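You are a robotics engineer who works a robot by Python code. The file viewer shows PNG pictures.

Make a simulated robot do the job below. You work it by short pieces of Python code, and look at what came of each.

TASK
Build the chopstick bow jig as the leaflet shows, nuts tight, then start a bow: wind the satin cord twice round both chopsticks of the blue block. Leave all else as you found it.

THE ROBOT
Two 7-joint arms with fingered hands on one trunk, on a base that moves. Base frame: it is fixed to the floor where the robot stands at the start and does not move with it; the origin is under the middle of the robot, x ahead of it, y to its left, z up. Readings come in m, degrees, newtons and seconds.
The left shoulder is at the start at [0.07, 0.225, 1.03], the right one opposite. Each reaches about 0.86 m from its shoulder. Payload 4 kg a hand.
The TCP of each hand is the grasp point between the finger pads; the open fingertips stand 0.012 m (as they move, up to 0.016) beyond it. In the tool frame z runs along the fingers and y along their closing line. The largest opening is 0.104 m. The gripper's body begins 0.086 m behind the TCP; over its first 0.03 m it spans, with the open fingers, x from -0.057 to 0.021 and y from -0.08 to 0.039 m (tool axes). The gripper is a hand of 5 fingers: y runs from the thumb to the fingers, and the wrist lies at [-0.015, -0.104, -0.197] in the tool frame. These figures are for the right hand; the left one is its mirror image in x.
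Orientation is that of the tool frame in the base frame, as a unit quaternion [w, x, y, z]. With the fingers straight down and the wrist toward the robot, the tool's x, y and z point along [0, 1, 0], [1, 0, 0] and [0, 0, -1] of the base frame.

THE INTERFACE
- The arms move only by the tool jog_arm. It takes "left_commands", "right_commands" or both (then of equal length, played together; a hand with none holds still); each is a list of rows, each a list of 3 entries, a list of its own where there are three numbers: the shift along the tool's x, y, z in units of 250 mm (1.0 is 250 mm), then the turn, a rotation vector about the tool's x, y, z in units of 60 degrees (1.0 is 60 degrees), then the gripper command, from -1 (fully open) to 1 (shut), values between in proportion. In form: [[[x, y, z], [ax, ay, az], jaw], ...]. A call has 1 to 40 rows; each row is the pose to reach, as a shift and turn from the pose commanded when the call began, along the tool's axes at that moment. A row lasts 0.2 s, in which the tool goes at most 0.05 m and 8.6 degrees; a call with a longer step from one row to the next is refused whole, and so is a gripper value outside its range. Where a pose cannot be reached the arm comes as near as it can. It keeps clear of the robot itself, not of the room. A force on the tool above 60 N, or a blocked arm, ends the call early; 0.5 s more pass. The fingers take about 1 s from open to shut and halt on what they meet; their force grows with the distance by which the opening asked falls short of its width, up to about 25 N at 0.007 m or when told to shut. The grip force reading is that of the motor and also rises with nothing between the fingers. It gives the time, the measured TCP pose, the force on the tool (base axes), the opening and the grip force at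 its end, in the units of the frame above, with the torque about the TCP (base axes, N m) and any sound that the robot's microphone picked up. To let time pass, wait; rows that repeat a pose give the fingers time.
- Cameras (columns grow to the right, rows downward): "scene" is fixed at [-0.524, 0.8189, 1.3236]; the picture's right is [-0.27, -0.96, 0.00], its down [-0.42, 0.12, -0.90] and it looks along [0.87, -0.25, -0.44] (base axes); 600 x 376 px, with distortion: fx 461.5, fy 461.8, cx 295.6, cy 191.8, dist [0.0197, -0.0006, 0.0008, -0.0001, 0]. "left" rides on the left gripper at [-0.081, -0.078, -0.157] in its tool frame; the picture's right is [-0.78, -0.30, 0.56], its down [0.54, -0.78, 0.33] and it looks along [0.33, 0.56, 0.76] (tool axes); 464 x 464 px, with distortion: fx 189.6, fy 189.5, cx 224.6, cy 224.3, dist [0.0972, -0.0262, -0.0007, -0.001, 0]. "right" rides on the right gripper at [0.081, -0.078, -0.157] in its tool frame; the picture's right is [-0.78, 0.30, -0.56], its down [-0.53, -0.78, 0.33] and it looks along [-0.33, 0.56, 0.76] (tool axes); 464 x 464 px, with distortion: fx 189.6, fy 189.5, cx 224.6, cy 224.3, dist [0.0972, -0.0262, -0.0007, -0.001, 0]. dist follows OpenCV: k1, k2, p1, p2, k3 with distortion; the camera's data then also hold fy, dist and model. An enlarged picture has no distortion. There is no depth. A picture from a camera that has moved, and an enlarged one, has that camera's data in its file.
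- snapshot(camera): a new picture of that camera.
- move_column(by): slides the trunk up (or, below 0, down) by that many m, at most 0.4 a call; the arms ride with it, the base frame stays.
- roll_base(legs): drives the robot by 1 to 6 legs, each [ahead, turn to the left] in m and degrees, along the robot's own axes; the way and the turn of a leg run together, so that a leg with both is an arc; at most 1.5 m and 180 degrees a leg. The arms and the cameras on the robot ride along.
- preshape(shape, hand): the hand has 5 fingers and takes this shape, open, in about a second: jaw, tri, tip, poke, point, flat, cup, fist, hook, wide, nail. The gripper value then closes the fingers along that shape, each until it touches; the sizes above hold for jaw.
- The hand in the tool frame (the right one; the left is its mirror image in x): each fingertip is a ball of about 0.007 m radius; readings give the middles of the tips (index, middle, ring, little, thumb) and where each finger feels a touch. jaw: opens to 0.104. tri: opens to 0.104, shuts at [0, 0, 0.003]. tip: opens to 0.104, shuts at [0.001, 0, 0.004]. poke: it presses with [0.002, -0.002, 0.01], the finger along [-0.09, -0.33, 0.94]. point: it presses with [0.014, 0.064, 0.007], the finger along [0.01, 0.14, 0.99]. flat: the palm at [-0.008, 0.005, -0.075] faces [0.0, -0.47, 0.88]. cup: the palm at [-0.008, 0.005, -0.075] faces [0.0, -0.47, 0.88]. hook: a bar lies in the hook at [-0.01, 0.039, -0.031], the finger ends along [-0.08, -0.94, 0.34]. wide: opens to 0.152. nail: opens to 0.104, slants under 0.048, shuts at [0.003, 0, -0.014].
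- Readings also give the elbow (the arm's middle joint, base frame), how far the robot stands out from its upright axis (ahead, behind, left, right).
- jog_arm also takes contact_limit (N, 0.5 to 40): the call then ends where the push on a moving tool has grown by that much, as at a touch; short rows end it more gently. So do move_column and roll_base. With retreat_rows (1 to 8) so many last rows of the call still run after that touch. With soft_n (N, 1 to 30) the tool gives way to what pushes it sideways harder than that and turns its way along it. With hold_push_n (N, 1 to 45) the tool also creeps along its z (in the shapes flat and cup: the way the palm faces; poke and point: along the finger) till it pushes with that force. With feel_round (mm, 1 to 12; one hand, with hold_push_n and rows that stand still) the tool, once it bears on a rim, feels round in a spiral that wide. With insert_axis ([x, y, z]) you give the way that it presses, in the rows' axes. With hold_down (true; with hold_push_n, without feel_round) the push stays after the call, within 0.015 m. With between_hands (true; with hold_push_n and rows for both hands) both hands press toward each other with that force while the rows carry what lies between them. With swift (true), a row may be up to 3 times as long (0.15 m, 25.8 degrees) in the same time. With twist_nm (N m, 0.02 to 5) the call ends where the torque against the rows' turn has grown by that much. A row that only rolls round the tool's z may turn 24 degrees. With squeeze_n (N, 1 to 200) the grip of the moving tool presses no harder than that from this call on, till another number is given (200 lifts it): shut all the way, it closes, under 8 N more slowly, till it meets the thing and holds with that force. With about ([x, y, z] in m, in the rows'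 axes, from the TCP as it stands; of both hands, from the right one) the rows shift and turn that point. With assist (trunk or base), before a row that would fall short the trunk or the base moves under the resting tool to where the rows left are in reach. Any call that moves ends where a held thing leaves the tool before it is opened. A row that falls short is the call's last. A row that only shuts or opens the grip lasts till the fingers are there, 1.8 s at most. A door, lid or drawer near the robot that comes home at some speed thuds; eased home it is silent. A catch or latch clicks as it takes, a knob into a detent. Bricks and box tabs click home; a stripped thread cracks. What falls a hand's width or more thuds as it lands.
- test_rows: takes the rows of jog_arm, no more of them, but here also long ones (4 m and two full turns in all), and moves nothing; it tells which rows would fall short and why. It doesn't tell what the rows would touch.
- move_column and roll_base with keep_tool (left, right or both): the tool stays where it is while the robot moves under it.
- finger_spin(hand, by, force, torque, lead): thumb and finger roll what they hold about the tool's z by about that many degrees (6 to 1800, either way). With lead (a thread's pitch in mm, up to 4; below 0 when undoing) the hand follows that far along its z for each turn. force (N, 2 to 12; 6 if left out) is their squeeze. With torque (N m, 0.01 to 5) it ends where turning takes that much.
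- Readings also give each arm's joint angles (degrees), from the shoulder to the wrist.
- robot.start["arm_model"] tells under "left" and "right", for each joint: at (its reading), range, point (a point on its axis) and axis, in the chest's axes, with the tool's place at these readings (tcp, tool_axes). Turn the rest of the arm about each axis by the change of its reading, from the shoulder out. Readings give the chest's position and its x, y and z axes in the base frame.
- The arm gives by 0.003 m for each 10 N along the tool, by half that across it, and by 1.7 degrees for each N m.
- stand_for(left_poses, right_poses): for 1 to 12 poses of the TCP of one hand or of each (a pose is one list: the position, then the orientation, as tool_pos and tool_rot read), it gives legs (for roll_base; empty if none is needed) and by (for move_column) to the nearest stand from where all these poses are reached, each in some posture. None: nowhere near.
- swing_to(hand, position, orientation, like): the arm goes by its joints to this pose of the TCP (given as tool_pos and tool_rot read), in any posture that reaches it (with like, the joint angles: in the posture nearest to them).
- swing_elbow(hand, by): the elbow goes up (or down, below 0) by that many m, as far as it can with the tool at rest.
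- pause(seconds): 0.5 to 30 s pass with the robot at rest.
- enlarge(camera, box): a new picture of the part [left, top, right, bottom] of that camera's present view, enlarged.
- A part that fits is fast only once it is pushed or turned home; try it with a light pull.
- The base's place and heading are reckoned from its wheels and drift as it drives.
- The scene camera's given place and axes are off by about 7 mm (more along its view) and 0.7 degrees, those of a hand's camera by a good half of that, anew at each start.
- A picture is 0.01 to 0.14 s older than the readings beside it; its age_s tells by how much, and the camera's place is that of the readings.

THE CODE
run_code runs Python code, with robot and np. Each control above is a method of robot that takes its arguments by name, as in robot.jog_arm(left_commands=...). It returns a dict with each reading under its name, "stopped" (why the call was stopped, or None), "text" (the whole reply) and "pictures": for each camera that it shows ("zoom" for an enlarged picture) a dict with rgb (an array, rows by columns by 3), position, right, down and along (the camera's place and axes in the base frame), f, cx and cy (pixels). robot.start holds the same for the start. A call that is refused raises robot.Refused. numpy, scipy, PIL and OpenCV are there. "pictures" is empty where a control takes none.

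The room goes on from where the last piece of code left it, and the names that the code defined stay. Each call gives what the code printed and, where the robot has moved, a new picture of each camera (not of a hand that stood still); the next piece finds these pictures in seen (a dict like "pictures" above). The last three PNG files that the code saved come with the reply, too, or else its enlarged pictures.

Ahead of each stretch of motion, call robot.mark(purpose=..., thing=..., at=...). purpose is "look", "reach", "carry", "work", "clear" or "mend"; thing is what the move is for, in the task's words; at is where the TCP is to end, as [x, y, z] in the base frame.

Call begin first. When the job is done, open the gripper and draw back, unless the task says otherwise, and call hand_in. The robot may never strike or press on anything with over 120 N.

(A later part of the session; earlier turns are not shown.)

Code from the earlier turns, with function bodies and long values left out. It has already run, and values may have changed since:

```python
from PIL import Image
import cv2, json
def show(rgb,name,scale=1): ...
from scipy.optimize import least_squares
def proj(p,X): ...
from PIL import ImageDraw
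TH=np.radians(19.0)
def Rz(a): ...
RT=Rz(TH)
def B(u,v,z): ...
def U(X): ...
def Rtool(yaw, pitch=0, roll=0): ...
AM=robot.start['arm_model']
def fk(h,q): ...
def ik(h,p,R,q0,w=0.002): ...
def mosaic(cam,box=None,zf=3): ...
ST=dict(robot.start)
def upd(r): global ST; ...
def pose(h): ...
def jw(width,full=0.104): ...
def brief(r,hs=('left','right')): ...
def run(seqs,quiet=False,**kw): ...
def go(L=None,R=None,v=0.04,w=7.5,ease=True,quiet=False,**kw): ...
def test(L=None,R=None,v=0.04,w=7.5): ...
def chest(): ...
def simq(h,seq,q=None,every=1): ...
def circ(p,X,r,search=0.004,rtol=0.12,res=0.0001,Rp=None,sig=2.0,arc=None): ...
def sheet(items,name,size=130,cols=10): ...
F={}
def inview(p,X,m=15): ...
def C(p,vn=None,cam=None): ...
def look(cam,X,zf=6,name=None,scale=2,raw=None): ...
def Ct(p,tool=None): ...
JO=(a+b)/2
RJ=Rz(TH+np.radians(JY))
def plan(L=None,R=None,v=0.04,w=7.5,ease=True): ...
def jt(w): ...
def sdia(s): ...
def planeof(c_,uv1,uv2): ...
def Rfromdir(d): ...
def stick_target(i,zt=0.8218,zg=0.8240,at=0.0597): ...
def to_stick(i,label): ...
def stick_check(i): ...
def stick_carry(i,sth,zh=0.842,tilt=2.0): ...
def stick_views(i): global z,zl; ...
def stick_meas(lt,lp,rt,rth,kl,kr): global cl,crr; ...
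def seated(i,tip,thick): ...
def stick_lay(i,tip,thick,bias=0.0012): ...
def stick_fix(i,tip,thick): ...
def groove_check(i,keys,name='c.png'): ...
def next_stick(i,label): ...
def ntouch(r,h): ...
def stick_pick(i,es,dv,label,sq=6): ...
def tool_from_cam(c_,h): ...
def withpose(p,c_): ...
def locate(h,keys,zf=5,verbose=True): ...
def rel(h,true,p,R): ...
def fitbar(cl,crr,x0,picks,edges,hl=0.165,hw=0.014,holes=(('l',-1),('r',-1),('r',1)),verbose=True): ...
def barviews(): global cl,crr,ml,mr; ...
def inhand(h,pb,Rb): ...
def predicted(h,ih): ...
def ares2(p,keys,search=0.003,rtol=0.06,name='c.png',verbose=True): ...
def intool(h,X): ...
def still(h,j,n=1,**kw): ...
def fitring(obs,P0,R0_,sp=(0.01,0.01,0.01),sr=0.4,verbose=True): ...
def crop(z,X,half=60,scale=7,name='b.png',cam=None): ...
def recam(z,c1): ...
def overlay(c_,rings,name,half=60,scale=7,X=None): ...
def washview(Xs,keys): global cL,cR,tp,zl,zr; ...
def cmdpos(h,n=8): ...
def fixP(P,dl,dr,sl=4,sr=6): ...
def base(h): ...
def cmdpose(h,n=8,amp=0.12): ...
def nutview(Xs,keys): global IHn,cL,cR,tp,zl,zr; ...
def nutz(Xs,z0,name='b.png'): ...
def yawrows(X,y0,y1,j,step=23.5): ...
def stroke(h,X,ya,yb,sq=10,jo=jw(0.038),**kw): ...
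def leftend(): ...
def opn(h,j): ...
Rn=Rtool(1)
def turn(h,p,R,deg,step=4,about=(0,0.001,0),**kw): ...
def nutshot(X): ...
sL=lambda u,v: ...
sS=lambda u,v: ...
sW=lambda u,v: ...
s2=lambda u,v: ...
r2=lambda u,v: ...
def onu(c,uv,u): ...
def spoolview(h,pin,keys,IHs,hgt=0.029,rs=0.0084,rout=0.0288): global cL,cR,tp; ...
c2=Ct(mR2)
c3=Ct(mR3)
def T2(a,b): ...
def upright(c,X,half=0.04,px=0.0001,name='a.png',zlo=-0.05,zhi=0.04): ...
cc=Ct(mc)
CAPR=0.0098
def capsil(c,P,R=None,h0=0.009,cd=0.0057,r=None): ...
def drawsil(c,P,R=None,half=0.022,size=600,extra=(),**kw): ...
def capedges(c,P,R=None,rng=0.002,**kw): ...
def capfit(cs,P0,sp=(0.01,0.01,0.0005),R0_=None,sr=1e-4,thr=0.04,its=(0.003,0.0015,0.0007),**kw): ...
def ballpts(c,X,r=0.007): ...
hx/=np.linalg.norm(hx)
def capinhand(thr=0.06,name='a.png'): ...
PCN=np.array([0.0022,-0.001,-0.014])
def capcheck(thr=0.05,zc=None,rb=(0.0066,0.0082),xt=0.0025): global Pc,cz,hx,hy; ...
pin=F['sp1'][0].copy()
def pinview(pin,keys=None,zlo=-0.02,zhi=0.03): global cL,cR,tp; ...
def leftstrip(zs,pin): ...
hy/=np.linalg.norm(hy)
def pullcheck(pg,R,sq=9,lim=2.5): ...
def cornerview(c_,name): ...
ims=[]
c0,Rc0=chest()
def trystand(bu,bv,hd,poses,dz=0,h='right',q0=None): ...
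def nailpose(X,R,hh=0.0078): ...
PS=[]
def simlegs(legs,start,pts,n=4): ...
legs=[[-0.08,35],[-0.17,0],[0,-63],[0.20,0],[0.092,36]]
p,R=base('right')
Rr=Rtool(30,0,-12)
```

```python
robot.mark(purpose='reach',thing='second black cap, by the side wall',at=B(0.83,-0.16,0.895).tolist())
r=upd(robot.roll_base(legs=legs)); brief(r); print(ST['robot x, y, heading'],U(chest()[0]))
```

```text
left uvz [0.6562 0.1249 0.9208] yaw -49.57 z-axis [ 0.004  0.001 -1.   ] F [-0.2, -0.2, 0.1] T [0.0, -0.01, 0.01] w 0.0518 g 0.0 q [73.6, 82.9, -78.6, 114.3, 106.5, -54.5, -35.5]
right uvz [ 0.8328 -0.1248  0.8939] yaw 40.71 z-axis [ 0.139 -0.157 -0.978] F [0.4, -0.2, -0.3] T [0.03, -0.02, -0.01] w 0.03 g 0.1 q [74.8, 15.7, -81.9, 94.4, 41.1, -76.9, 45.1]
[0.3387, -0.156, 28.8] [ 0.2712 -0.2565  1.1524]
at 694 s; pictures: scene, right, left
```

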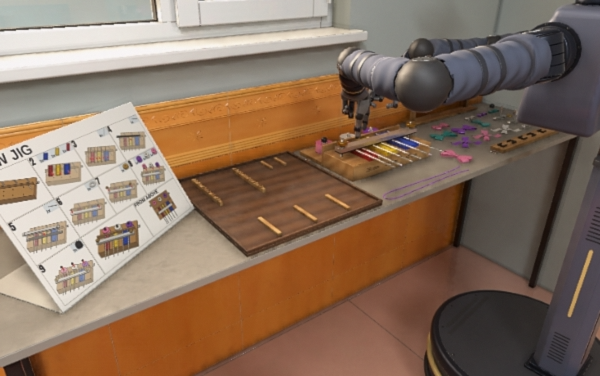

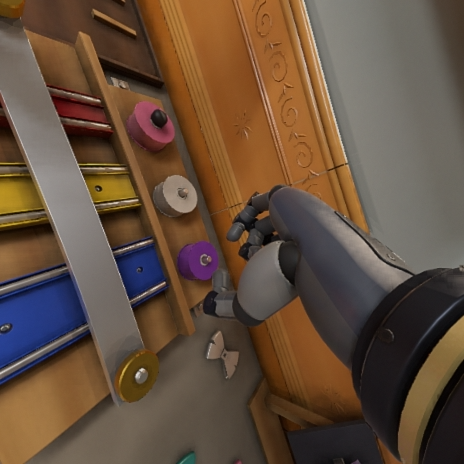

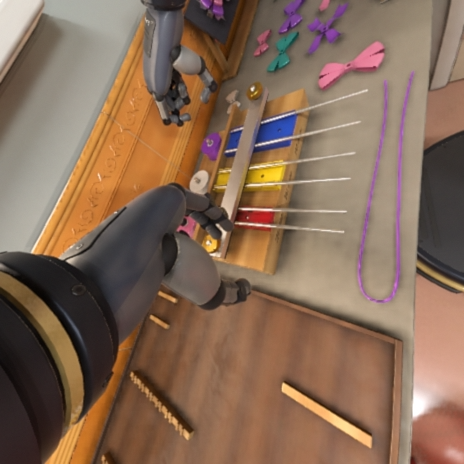

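```python
def gather(h,keys,search=0.012,zf=4,corr=None):
    raw=robot.snapshot(camera=h)['pictures'][h]; out=[]; items=[]
    for k in keys:
        X=F[k][0] if corr is None else corr(F[k][0])
        zz=look(h,X,zf,raw=raw); c_=Ct(zz,base(h))
        if not inview(c_,X): continue
        d=circ(c_,X,F[k][1],search=search,res=0.00015); items.append((k,d['vis'])); out.append((k,c_,d['uv'])); print(h,k,np.round(U(d['X']-F[k][0])*1e3,1),round(d['r']*1e3,2),round(d['s'],2))
    return out,items
oR,iR=gather('right',['studR','bJB','yJB','bJF','sp2','sp3'])
oL,iL=gather('left',['studR','yJF','bJF','rJF','sp3','sp2','bJB'])
sheet(iR+iL,'c.png',size=200,cols=7)
```

```text
right studR [ 0.8 10.9  0. ] 3.03 0.8
right bJB [ 0.5 11.6  0. ] 3.11 0.87
right yJB [-0.9 11.3  0. ] 3.11 1.16
right bJF [ 0.1 10.4  0. ] 3.1 0.98
right sp2 [ 0.5 13.   0. ] 2.77 0.78
right sp3 [ 1.1 12.4  0. ] 3.47 0.71
left studR [ 1.2 11.3  0. ] 2.98 0.71
left yJF [-0.1 10.   0. ] 2.97 1.02
left bJF [ 0.9 10.3  0. ] 2.9 0.78
left rJF [-0.8 10.3  0. ] 3.02 0.91
left sp3 [ 0.2 12.2  0. ] 3.71 0.59
left sp2 [-0.9 12.   0. ] 3.5 0.69
left bJB [ 0.7 11.3  0. ] 2.84 0.66
at 694 s; pictures: scene, c.png
```

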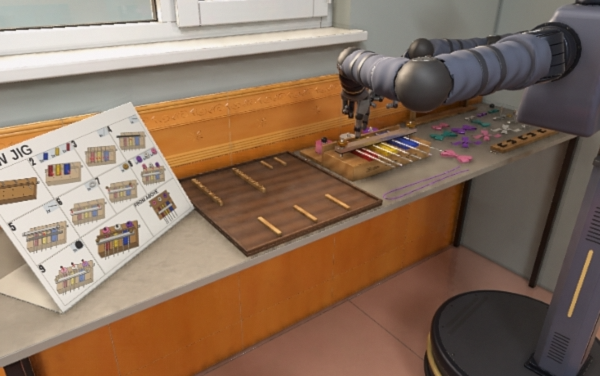

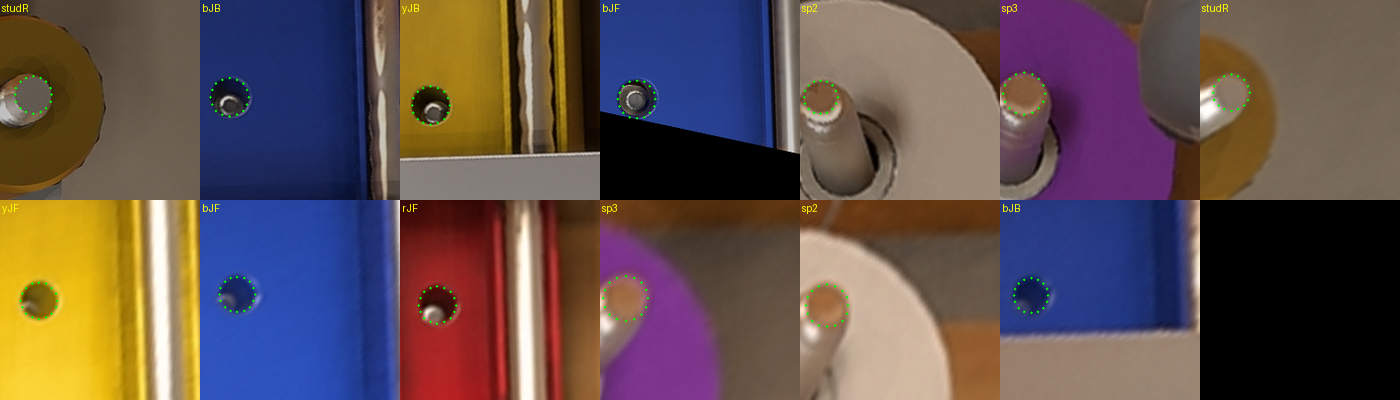

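```python
def fitdrift(obs):
    cen=np.mean([F[k][0] for k,_,_ in obs],0); cen[2]=0
    def f(x):
        out=[]
        for k,c_,uv in obs:
            X=Rz(x[2])@(F[k][0]-cen)+cen+[x[0],x[1],0]+(x[3:6] if c_['cam']=='right' else x[6:9])
            out+=list((proj(c_,X)[0]-uv)*np.linalg.norm(X-c_['position'])/c_['f']/0.0003)
        return np.r_[out,x[3:]/0.0008]
    s=least_squares(f,np.zeros(9),x_scale=0.001,loss='soft_l1'); x=s.x; print(np.round(x*1e3,2),np.degrees(x[2]),np.round(s.fun[:-6]*0.3,2))
    Rd=Rz(x[2]); return Rd,cen+[x[0],x[1],0]-Rd@cen,x[2]
ORG=np.zeros(3); WT=(np.eye(3),np.zeros(3))
def B(u,v,z): return ORG+RT@np.array([u,v,z],float)
def U(X): return RT.T@(np.array(X,float)-ORG)
def movecam(c_,Rd,td):
    q=dict(c_); q.update(position=Rd@np.array(c_['position'])+td,right=Rd@np.array(c_['right']),down=Rd@np.array(c_['down']),along=Rd@np.array(c_['along'])); return q
def applydrift(Rd,td,a):
    global ORG,RT,TH,JO,RJ,F,WT
    ORG=Rd@ORG+td; RT=Rd@RT; TH=TH+a; JO=Rd@JO+td; RJ=Rd@RJ; F={k:(Rd@v[0]+td,v[1]) for k,v in F.items()}; WT=(Rd@WT[0],Rd@WT[1]+td)
def Cs(p): return movecam(C(p),*WT)      # scene camera in the present frame
Rd,td,a_=fitdrift(oR+oL); applydrift(Rd,td,a_)
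OLD={k:movecam(globals()[k],Rd,td) for k in ('cc','c2','c3','clow','cc2')}
F['cap2']=(B(0.9056,-0.891,0.761),CAPR); F['cap3']=(B(0.743,-0.902,0.761),CAPR)
print(U(chest()[0]),U(base('right')[0]),U(base('left')[0]),U(F['sp2'][0]))
tpl,c1=locate('left',['studR','yJF','bJF','rJF','bJB','yJB'],zf=6); COTHER={k:c1[k] for k in ('position','right','down','along')}
Rc2=Rtool(-6,0,-16); Rc3=Rtool(10,0,-17)
wp=[(B(0.80,-0.40,0.89),Rtool(22,0,-14),jw(0.03)),(B(0.80,-0.72,0.86),Rtool(3,0,-16),jw(0.03)),(B(0.865,-0.862,0.815),Rc2,jw(0.031))]
fin=[(nailpose(B(0.9056,-0.891,0.76),Rc2),Rc2,jw(0.028))]
test(R=wp+fin); q=simq('right',plan(R=wp+fin)['right'],every=3)
```

```text
[-3.26 10.57 10.13 -0.63  0.25  0.67  0.63 -0.25 -0.63] 0.5806860910782249 [ 0.27  0.04 -0.07  0.16  0.3  -0.33 -0.07 -0.18 -0.4   0.39 -0.09  0.11 -0.03 -0.05  0.    0.18  0.13  0.01  0.15 -0.16 -0.27  0.13 -0.3   0.04  0.21 -0.11]
[ 0.2692 -0.2623  1.1524] [ 0.8312 -0.1368  0.8946] [0.6577 0.1148 0.9197] [ 0.8816 -0.0452  0.816 ]
resect shift [-0.4  -0.27 -1.16] [-0.02  0.01 -0.05] res [-0.21 -0.1  -0.07  0.37  0.06  0.21 -0.15  0.11 -0.1   0.02  1.83 -3.79]
22 rows: every row is in reach
right fingertips at the last pose, as now bent (base frame): [[1.173, -0.528, 0.767], [1.149, -0.534, 0.802], [1.148, -0.549, 0.815], [1.149, -0.558, 0.824], [1.129, -0.538, 0.769]]
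0 [ 74.  18. -82.  97.  41. -78.  46.] [ 0.69 -0.51  1.07]
3 [ 72.  36. -81. 114.  39. -82.  52.] [ 0.67 -0.61  1.07]
6 [ 69.  55. -79. 125.  39. -80.  53.] [ 0.61 -0.7   1.08]
9 [ 65.  74. -78. 126.  40. -70.  50.] [ 0.53 -0.76  1.11]
12 [ 63.  88. -79. 120.  43. -56.  45.] [ 0.46 -0.79  1.14]
15 [ 61.  94. -81. 106.  49. -44.  37.] [ 0.43 -0.8   1.16]
18 [ 60.  85. -82.  78.  62. -35.  22.] [ 0.47 -0.79  1.13]
21 [ 57.  68. -82.  46.  84. -26.  -5.] [ 0.54 -0.75  1.08]
at 694 s; pictures: scene, c.png
```

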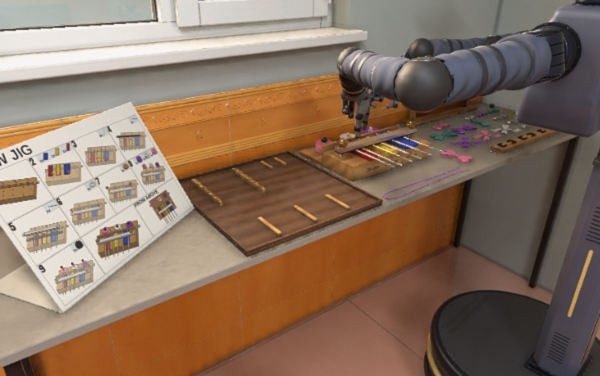

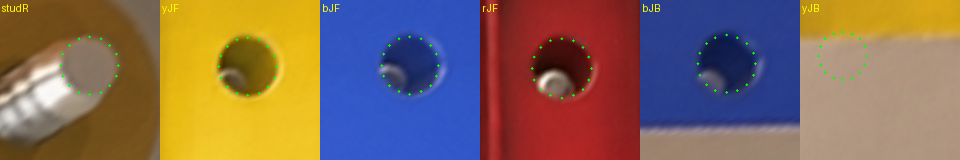

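```python
tpl,c1=locate('left',['studR','yJF','bJF','rJF','bJB'],zf=6); COTHER={k:c1[k] for k in ('position','right','down','along')}
Rc2=Rtool(0,0,-16)
robot.mark(purpose='reach',thing='second black cap, in the corner',at=nailpose(F['cap2'][0],Rc2).tolist())
wp=[(B(0.795,-0.40,0.89),Rtool(22,0,-14),jw(0.03)),(B(0.785,-0.74,0.86),Rtool(4,0,-16),jw(0.03)),(B(0.815,-0.85,0.835),Rc2,jw(0.03),0.03),(B(0.872,-0.878,0.795),Rc2,jw(0.031),0.018)]
r=go(R=wp); print(U(ST['right_elbow']))
p,R=base('right'); mc3=mosaic('right',None,2.5); cc3=Ct(mc3,(p,R)); show(mc3['rgb'],'b.png',1)
Pc=F['cap2'][0].copy(); z=look('right',Pc,6); cz=Ct(z,(p,R)); Pc,_=capfit([cz],Pc,sp=(0.01,0.01,1e-5),its=(0.005,0.002,0.0007)); print(U(Pc)); show(drawsil(cz,Pc),'a.png'); czA=cz
```

```text
resect shift [-0.73 -0.07 -0.66] [ 0.    0.01 -0.04] res [-0.1  -0.09  0.02  0.2   0.1   0.16 -0.03 -0.16  0.05 -0.09]
right uvz [ 0.8717 -0.8793  0.7941] yaw 0.17 z-axis [ 0.003 -0.272 -0.962] F [0.0, 0.5, -0.7] T [0.0, -0.02, 0.0] w 0.03 g 0.1 q [56.9, 81.1, -81.8, 65.7, 78.9, -27.3, -0.7]
  > right joints allow a turn about the tool's z of: [0.0, 0.0]
[ 0.488  -0.7828  1.1163]
capfit n [72] rms mm 0.14 tilt [-0.  0.]
[ 0.9076 -0.8889  0.761 ]
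at 700 s; pictures: scene, right, c.png, b.png, a.png
```

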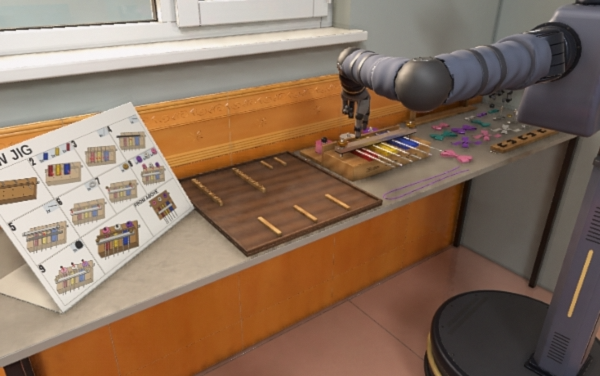

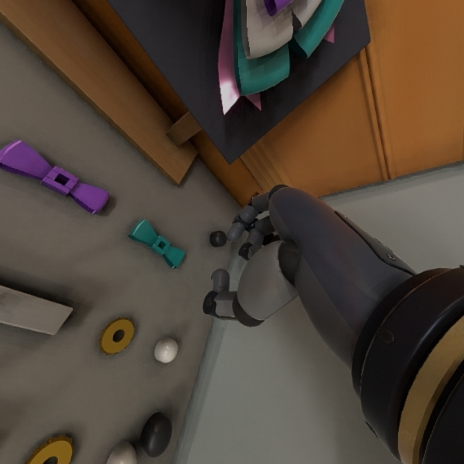

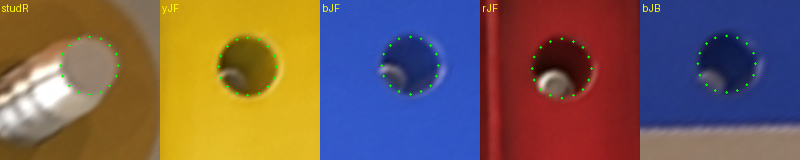

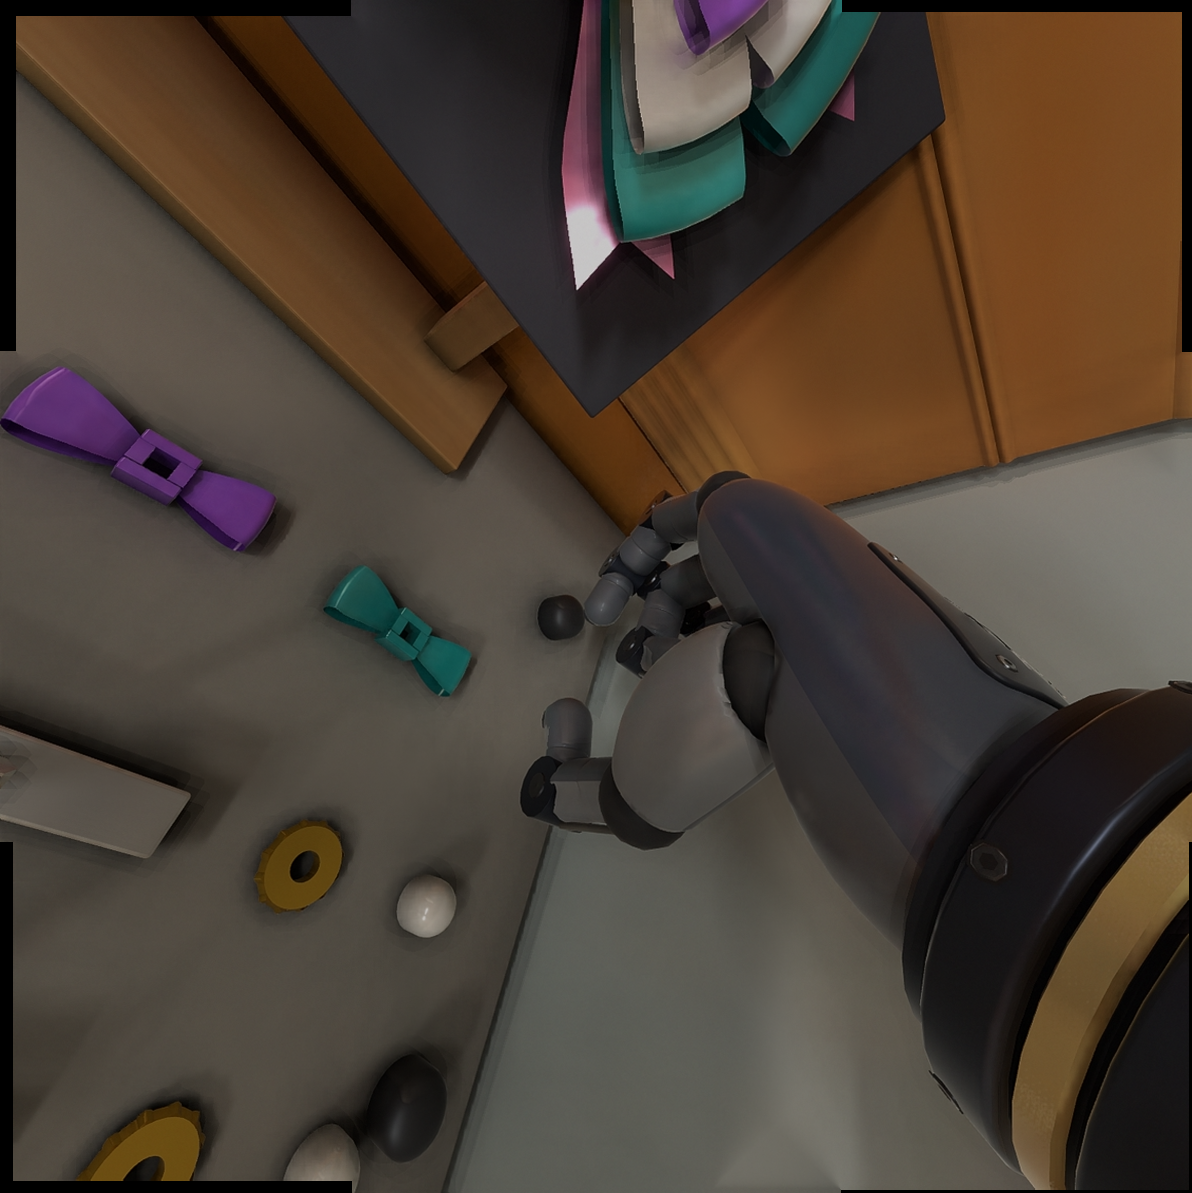

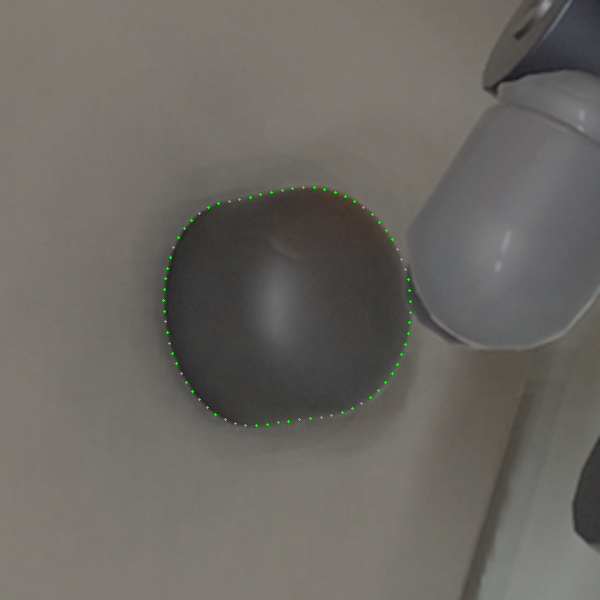

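```python
PCN=np.array([0.0025,0.0003,-0.0143])
X=B(0.9083,-0.8895,0.760); tg=nailpose(X,Rc2)
r=go(R=[(tg+[0,0,0.025],Rc2,jw(0.031),0.012),(tg+[0,0,0.005],Rc2,jw(0.029),0.008),(tg+[0,0,-0.003],Rc2,jw(0.029),0.002)],v=0.01,contact_limit=2.5)
print(ST['right_fingertips'])
def feltz():
    p,R=base('right'); t=[x for x in ST['right_touch'] if x is not None]
    return min((p+R@np.array(x))[2] for x in t)
print('felt',feltz(), 'model',min((base('right')[0]+base('right')[1]@np.array(x))[2] for x in ([0.0055,0.018,-0.0067],[0.0065,-0.018,-0.0075])))
e=capcheck(zc=feltz())
for zc in (0.758,0.759,0.76,0.761,0.762): print(zc,end=' '); capfit([cz],np.r_[Pc[:2],zc],sp=(0.01,0.01,1e-5),its=(0.003,0.001))
```

```text
right uvz [ 0.9086 -0.8972  0.756 ] yaw 0.18 z-axis [ 0.004 -0.274 -0.962] F [-0.1, -0.7, 1.0] T [0.06, -0.01, 0.01] w 0.0294 g 0.1 q [53.6, 68.4, -77.1, 43.8, 94.5, -26.1, -21.9]
  > right_touch: [[0.006, 0.0194, -0.007], -, -, -, -]
  > right joints allow a turn about the tool's z of: [0.0, 0.0]
  > stopped in row 12 (right hand): the force on the tool changed by as much as was asked; the commanded pose now lies on the row's line, as far along as the tool got
STOPPED stopped in row 12 (right hand): the force on the tool changed by as much as was asked; the commanded pose now lies on the row's line, as far along as the tool got
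[[0.0017, 0.0218, -0.0141], [-0.0076, -0.0031, -0.0469], [-0.0256, -0.007, -0.0568], [-0.0364, -0.0081, -0.0615], [0.0019, -0.022, -0.0151]]
felt 0.7598390385205871 model 0.7596881429235147
capfit n [72] rms mm 0.08 tilt [ 0. -0.]
cap [ 0.9082 -0.8898  0.7598] cmd [ 0.9081 -0.8959  0.7548] side err 0.0003 along 0.0006 heights 0.007500588822756837 0.008653078047731078
0.758 capfit n [72] rms mm 0.18 tilt [-0. -0.]
0.759 capfit n [72] rms mm 0.11 tilt [-0. -0.]
0.76 capfit n [72] rms mm 0.08 tilt [ 0. -0.]
0.761 capfit n [72] rms mm 0.14 tilt [0. 0.]
0.762 capfit n [72] rms mm 0.23 tilt [0. 0.]
at 704 s; pictures: scene, right, a.png
```

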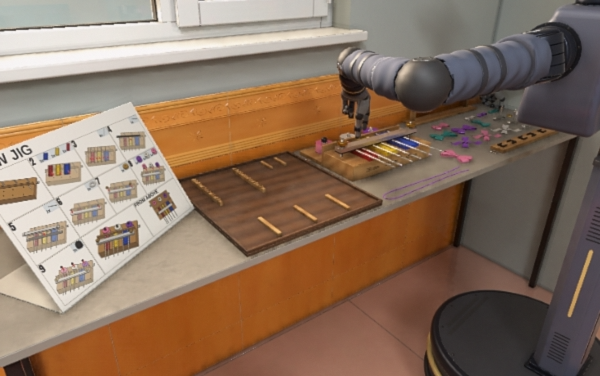

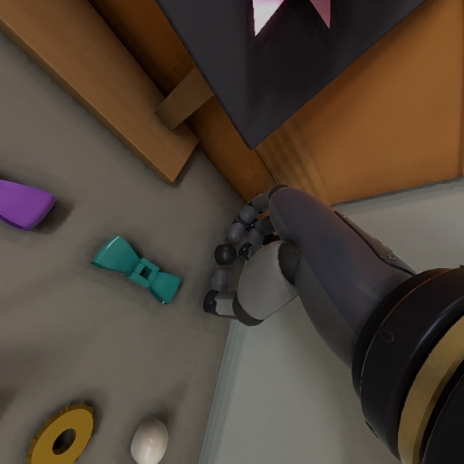

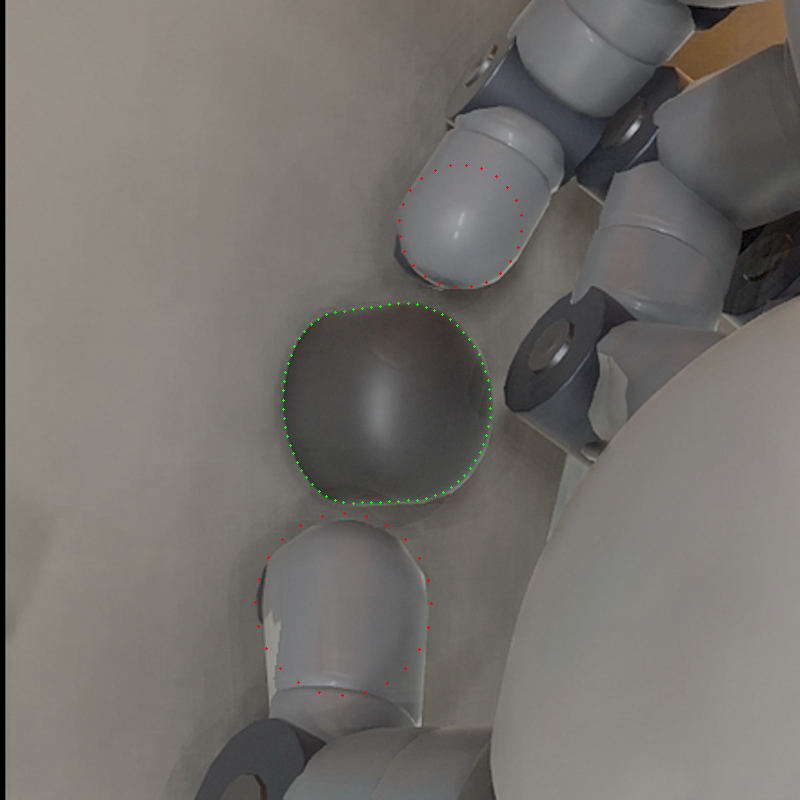

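```python
p,R=base('right'); zt=Pc[2]; p2=p-0.0003*hx-0.0003*hy
r=run({'right':[(p2,R,jw(0.026))]+[(p2,R,1)]*6},squeeze_n=6,hold_push_n=2.5)
p,R=base('right'); IHc=(R.T@(R@np.array([0.0025,0.0005,-0.0145])-[0,0,0.0081]),R.T.copy())
if 0.012<ST['right_width']<0.021:
    robot.mark(purpose='carry',thing='second black cap to the middle spool pin',at=(F['sp2'][0]+[0,0,-0.01]).tolist())
    r=go(R=[(p+[0,0,0.012],R,1,0.005),(p+RT@[-0.010,0.003,0.028],R,1)],v=0.01)
    P2,R2=capinhand()
```

```text
right uvz [ 0.9079 -0.8975  0.7547] yaw 0.19 z-axis [ 0.006 -0.272 -0.962] F [-0.5, -0.2, 2.6] T [0.02, -0.02, -0.01] w 0.0169 g 5.8 q [53.4, 68.1, -76.8, 43.3, 95.0, -26.0, -22.6]
  > left_mean force: [0.12, 0.12, -0.11]
  > right_mean force: [0.5, 0.13, 2.96]
  > right_touch: [[0.0044, 0.0109, -0.0112], -, -, -, [0.0011, -0.0084, -0.0154]]
  > right joints allow a turn about the tool's z of: [0.0, 0.0]
right uvz [ 0.8962 -0.8953  0.7806] yaw 0.18 z-axis [ 0.004 -0.276 -0.961] F [0.7, 0.5, -0.3] T [-0.02, 0.02, -0.02] w 0.0164 g 6.2 q [55.4, 74.0, -78.2, 52.7, 88.1, -27.6, -13.8]
  > right_touch: [[0.0023, 0.0098, -0.0118], -, -, -, [0.0026, -0.0087, -0.0164]]
  > right joints allow a turn about the tool's z of: [0.0, 0.0]
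capfit n [56] rms mm 0.09 tilt [0.2 1.5]
in tool [ 0.0044  0.0004 -0.0079] was [ 0.0047  0.0005 -0.0067] axis [ 0.0245 -0.0115  0.9996]
at 708 s; pictures: scene, right, a.png
```

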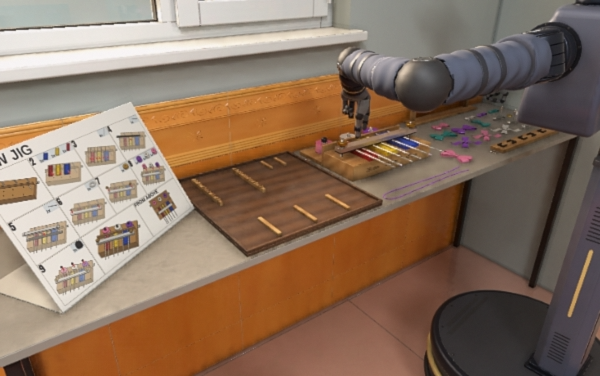

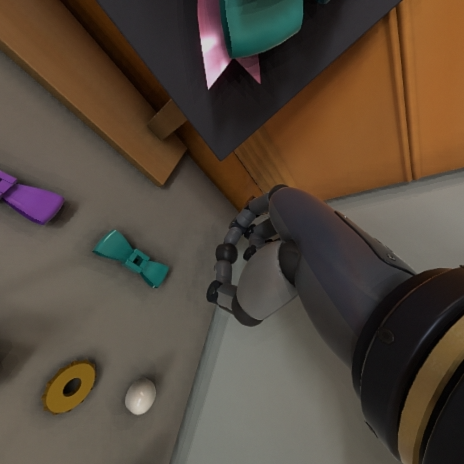

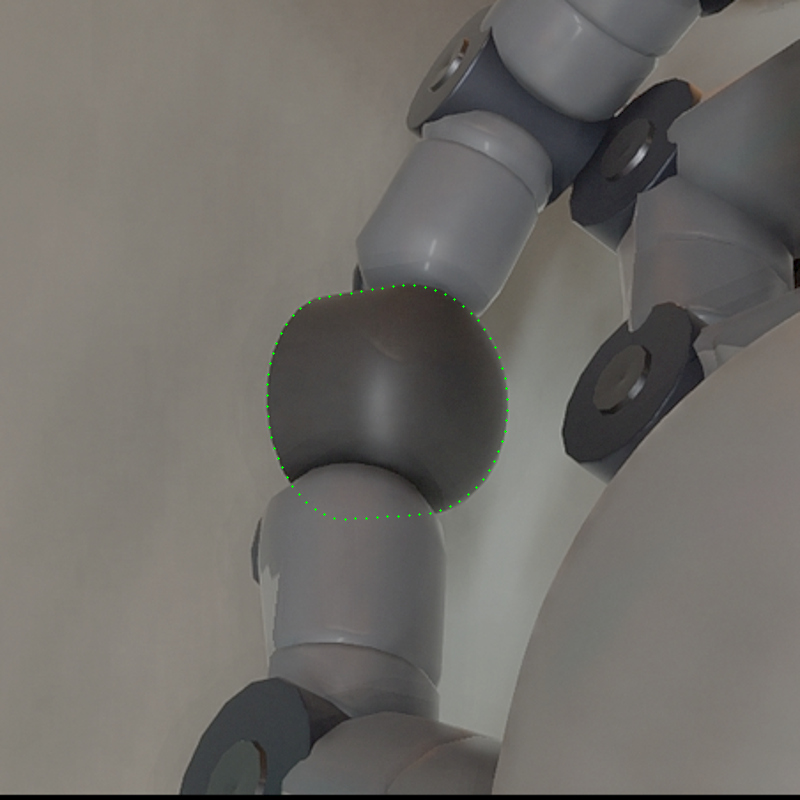

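```python
IHc=(np.array([0.0043,0.0005,-0.0076]),IHc[1])
pin=F['sp2'][0].copy(); Rp1=Rtool(47,0,-16)
tg=pin+[0,0,0.005]-Rp1@IHc[0]
wp=[(B(0.82,-0.86,0.83),Rtool(1,0,-16),1,0.03),(B(0.785,-0.74,0.86),Rtool(5,0,-16),1),(B(0.81,-0.33,0.875),Rtool(30,0,-16),1),(B(0.865,-0.09,0.86),Rtool(45,0,-16),1),(tg+[0,0,0.018],Rp1,1,0.02),(tg,Rp1,1,0.008)]
test(R=wp,v=0.038)
r=go(R=wp,v=0.038)
pinview(pin,['yJB','bJB','sp3'])
```

```text
31 rows: every row is in reach
right fingertips at the last pose, as now bent (base frame): [[0.849, 0.269, 0.827], [0.841, 0.254, 0.873], [0.853, 0.245, 0.884], [0.862, 0.241, 0.893], [0.838, 0.241, 0.83]]
right uvz [ 0.8863 -0.0507  0.8148] yaw 46.86 z-axis [ 0.2   -0.189 -0.961] F [0.1, 0.0, -0.1] T [0.03, 0.04, -0.02] w 0.0156 g 6.3 q [71.5, -2.5, -87.4, 61.1, 39.0, -59.0, 32.3]
  > right_touch: [[0.0009, 0.0105, -0.0117], -, -, -, [0.0029, -0.0108, -0.0165]]
  > right joints allow a turn about the tool's z of: [50.0, -60.0]
resect shift [-1.2  -0.45  0.25] [-0.    0.   -0.07] res [ 0.13 -0.09 -0.21  0.01  0.04  0.08]
cam-cmd [-0.0006 -0.0012  0.    ]
s [-0.1673 -0.9859  0.    ]
s [-0.4771 -0.8789  0.    ]
at 714 s; pictures: scene, right, c.png, a.png
```

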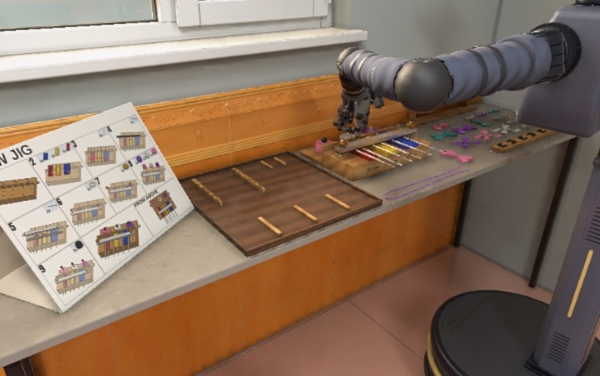

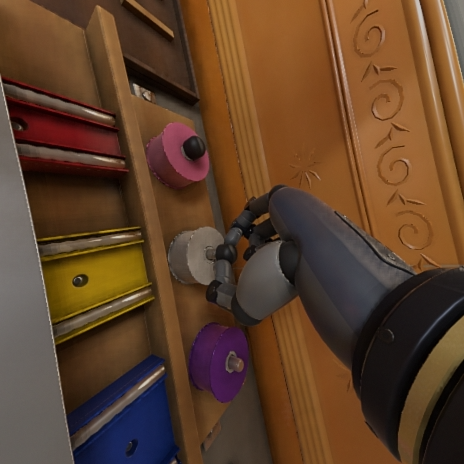

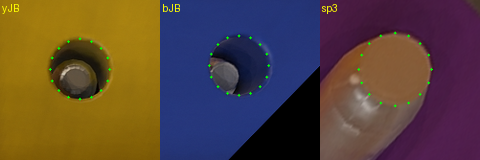

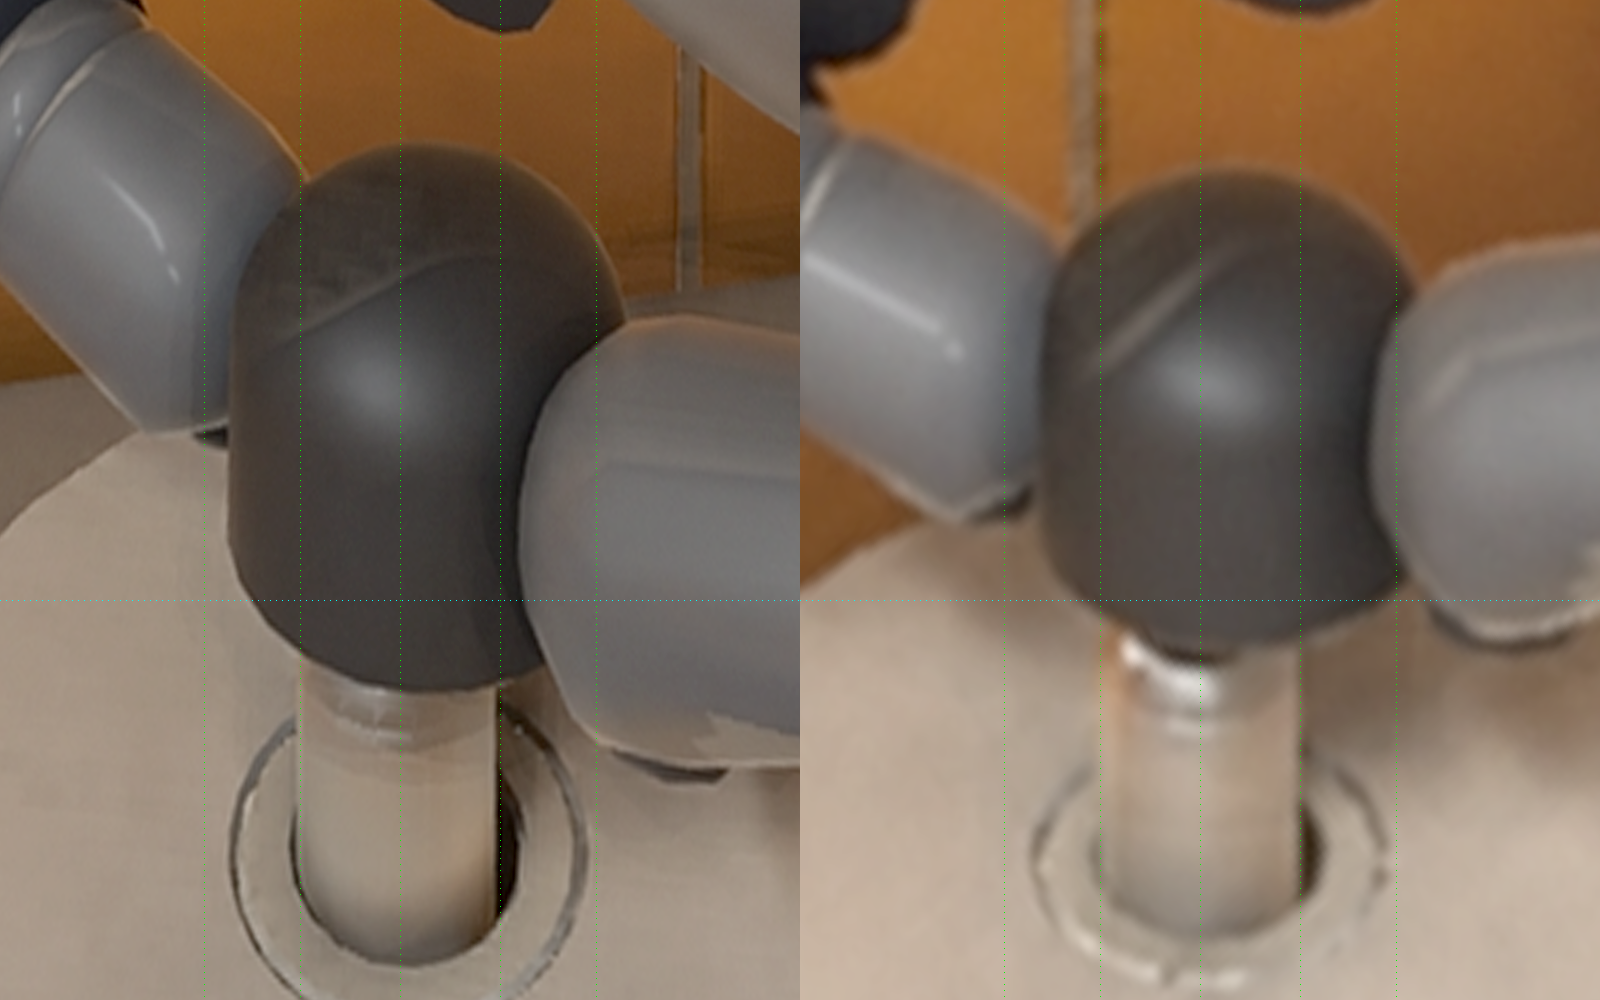

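```python
p,R=base('right'); e=RJ@np.array([0.0014,0.0011,0])
robot.mark(purpose='work',thing='press the second black cap onto the middle spool pin',at=(p+e+[0,0,-0.016]).tolist())
r=go(R=[(p+e+[0,0,-0.002],R,1,0.003),(p+e+[0,0,-0.0165],R,1,0.003)],v=0.003,contact_limit=3)
print('went',base('right')[0][2]-p[2])
pinview(pin)
```

```text
right uvz [ 0.8865 -0.0478  0.8025] yaw 46.86 z-axis [ 0.2   -0.189 -0.961] F [0.7, -0.4, 0.6] T [0.03, 0.01, 0.02] w 0.016 g 6.4 q [70.3, -3.5, -87.6, 58.8, 38.1, -57.4, 32.0]
  > right_touch: [[0.0005, 0.0082, -0.0121], -, -, -, [0.0026, -0.0102, -0.0157]]
  > right joints allow a turn about the tool's z of: [50.0, -50.0]
  > stopped in row 7 (right hand): the force on the tool changed by as much as was asked; the commanded pose now lies on the row's line, as far along as the tool got
STOPPED stopped in row 7 (right hand): the force on the tool changed by as much as was asked; the commanded pose now lies on the row's line, as far along as the tool got
went -0.013334049035699125
s [-0.1794 -0.9838  0.    ]
s [-0.4771 -0.8789  0.    ]
at 716 s; pictures: scene, right, a.png
```

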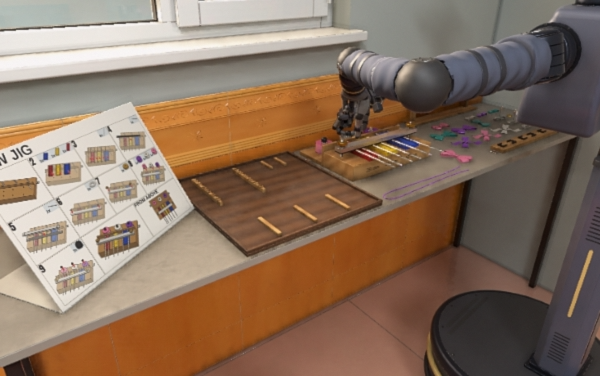

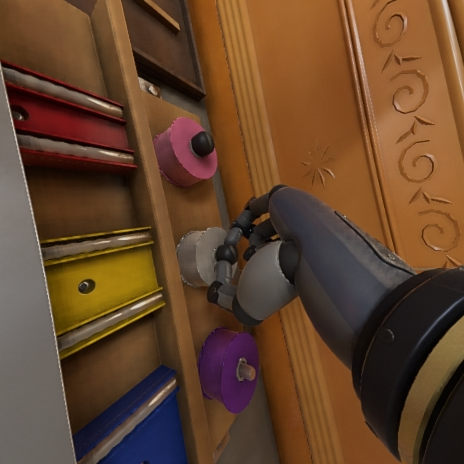

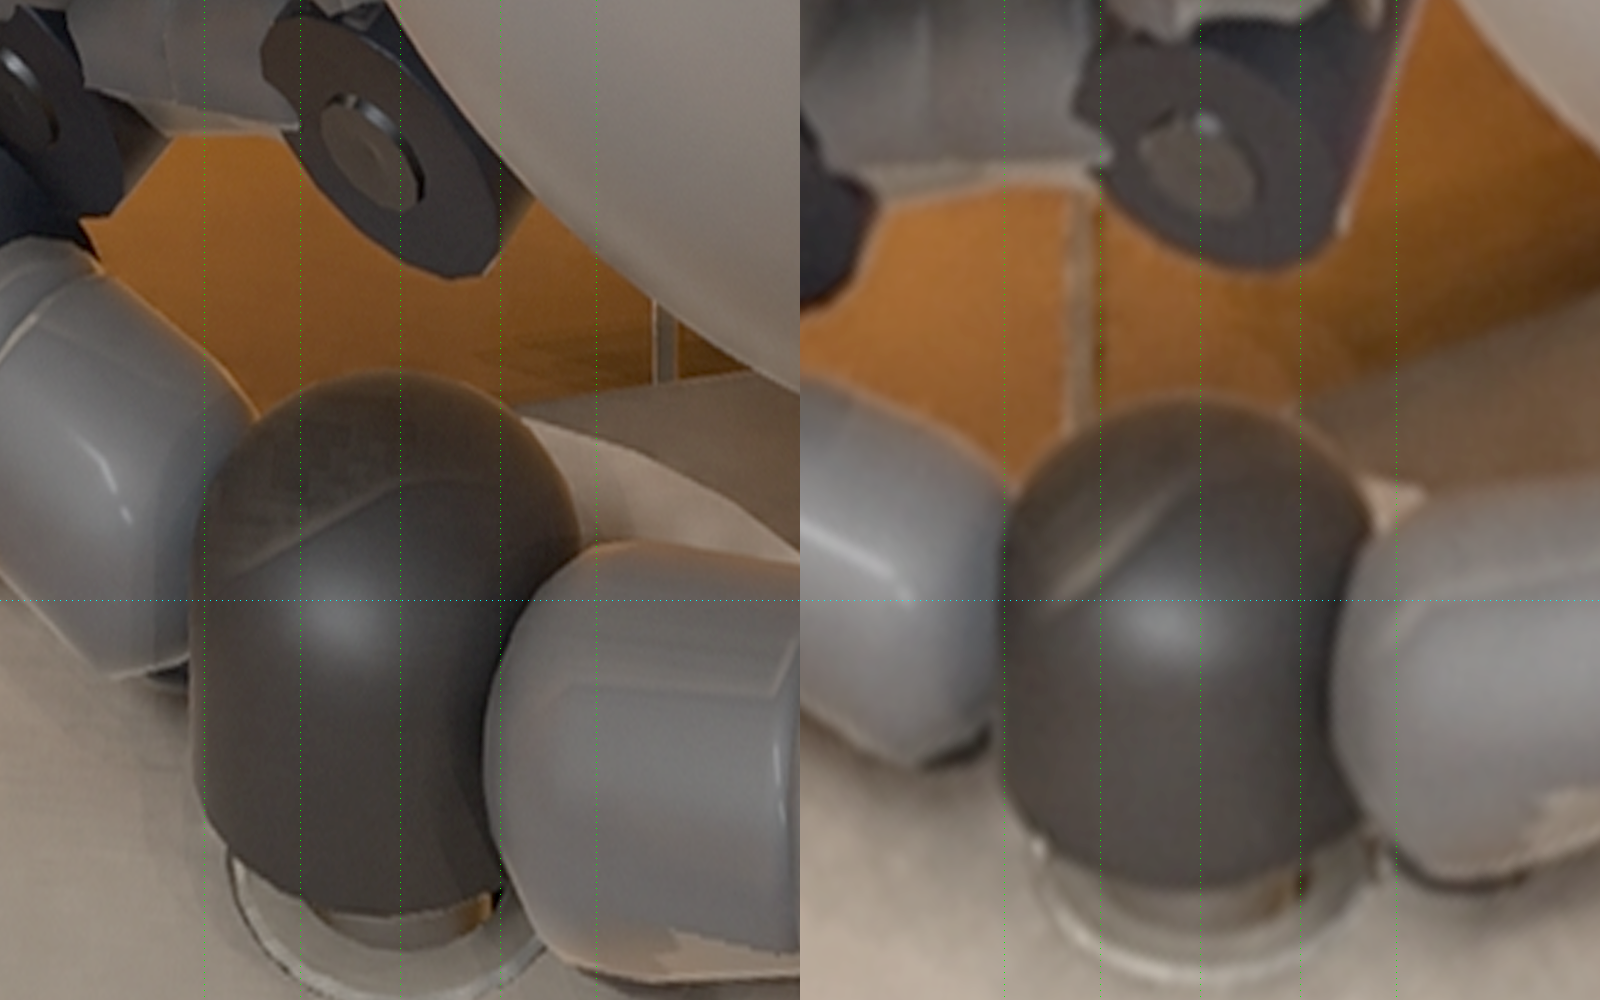

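```python
def presscap(yaw):
    global pgrip,Rn
    p,R=base('right'); Xc=p+R@IHc[0]; jo=jw(0.027); Rn=Rtool(yaw,0,-6)
    pgrip=Xc+[0,0,0.0081+0.0005]-Rn@np.array([0.0025,0.0005,-0.0145])
    top=Xc+[0,0,0.0153+0.006]-Rn@np.array([0.003,-0.0012,-0.0068]); Rm=Rtool(yaw,0,-11)
    run({'right':[(p+[0,0,0.0005],R,jo),(p+[0,0,0.001],R,jo),(p+[0,0,0.007],R,jo),((p+top)/2+[0,0,0.005],Rm,jo),(top,Rn,jo),(top,Rn,1),(top,Rn,1),(top,Rn,1)]},squeeze_n=25,quiet=True)
    z0=look('left',pin+[0,0,0.004],6)
    r=run({'right':[(top+[0,0,-0.002*k],Rn,1) for k in range(1,12)]},contact_limit=16)
    print('went',base('right')[0][2]-top[2]); leftstrip([z0,look('left',pin+[0,0,0.004],6)],pin); return r
r=presscap(47)
```

```text
right uvz [ 0.8873 -0.0447  0.8157] yaw 47.21 z-axis [ 0.084 -0.07  -0.994] F [0.6, 0.5, 4.3] T [-0.02, 0.01, -0.04] w 0.0 g 25.1 q [69.6, -1.2, -81.5, 58.2, 46.9, -54.3, 26.1]
  > right joints allow a turn about the tool's z of: [60.0, -50.0]
  > heard: snap
  > stopped in row 11 (right hand): the force on the tool changed by as much as was asked; the commanded pose now lies on the row's line, as far along as the tool got
STOPPED stopped in row 11 (right hand): the force on the tool changed by as much as was asked; the commanded pose now lies on the row's line, as far along as the tool got
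went -0.009290554875150625
at 723 s; pictures: scene, right, a.png
```

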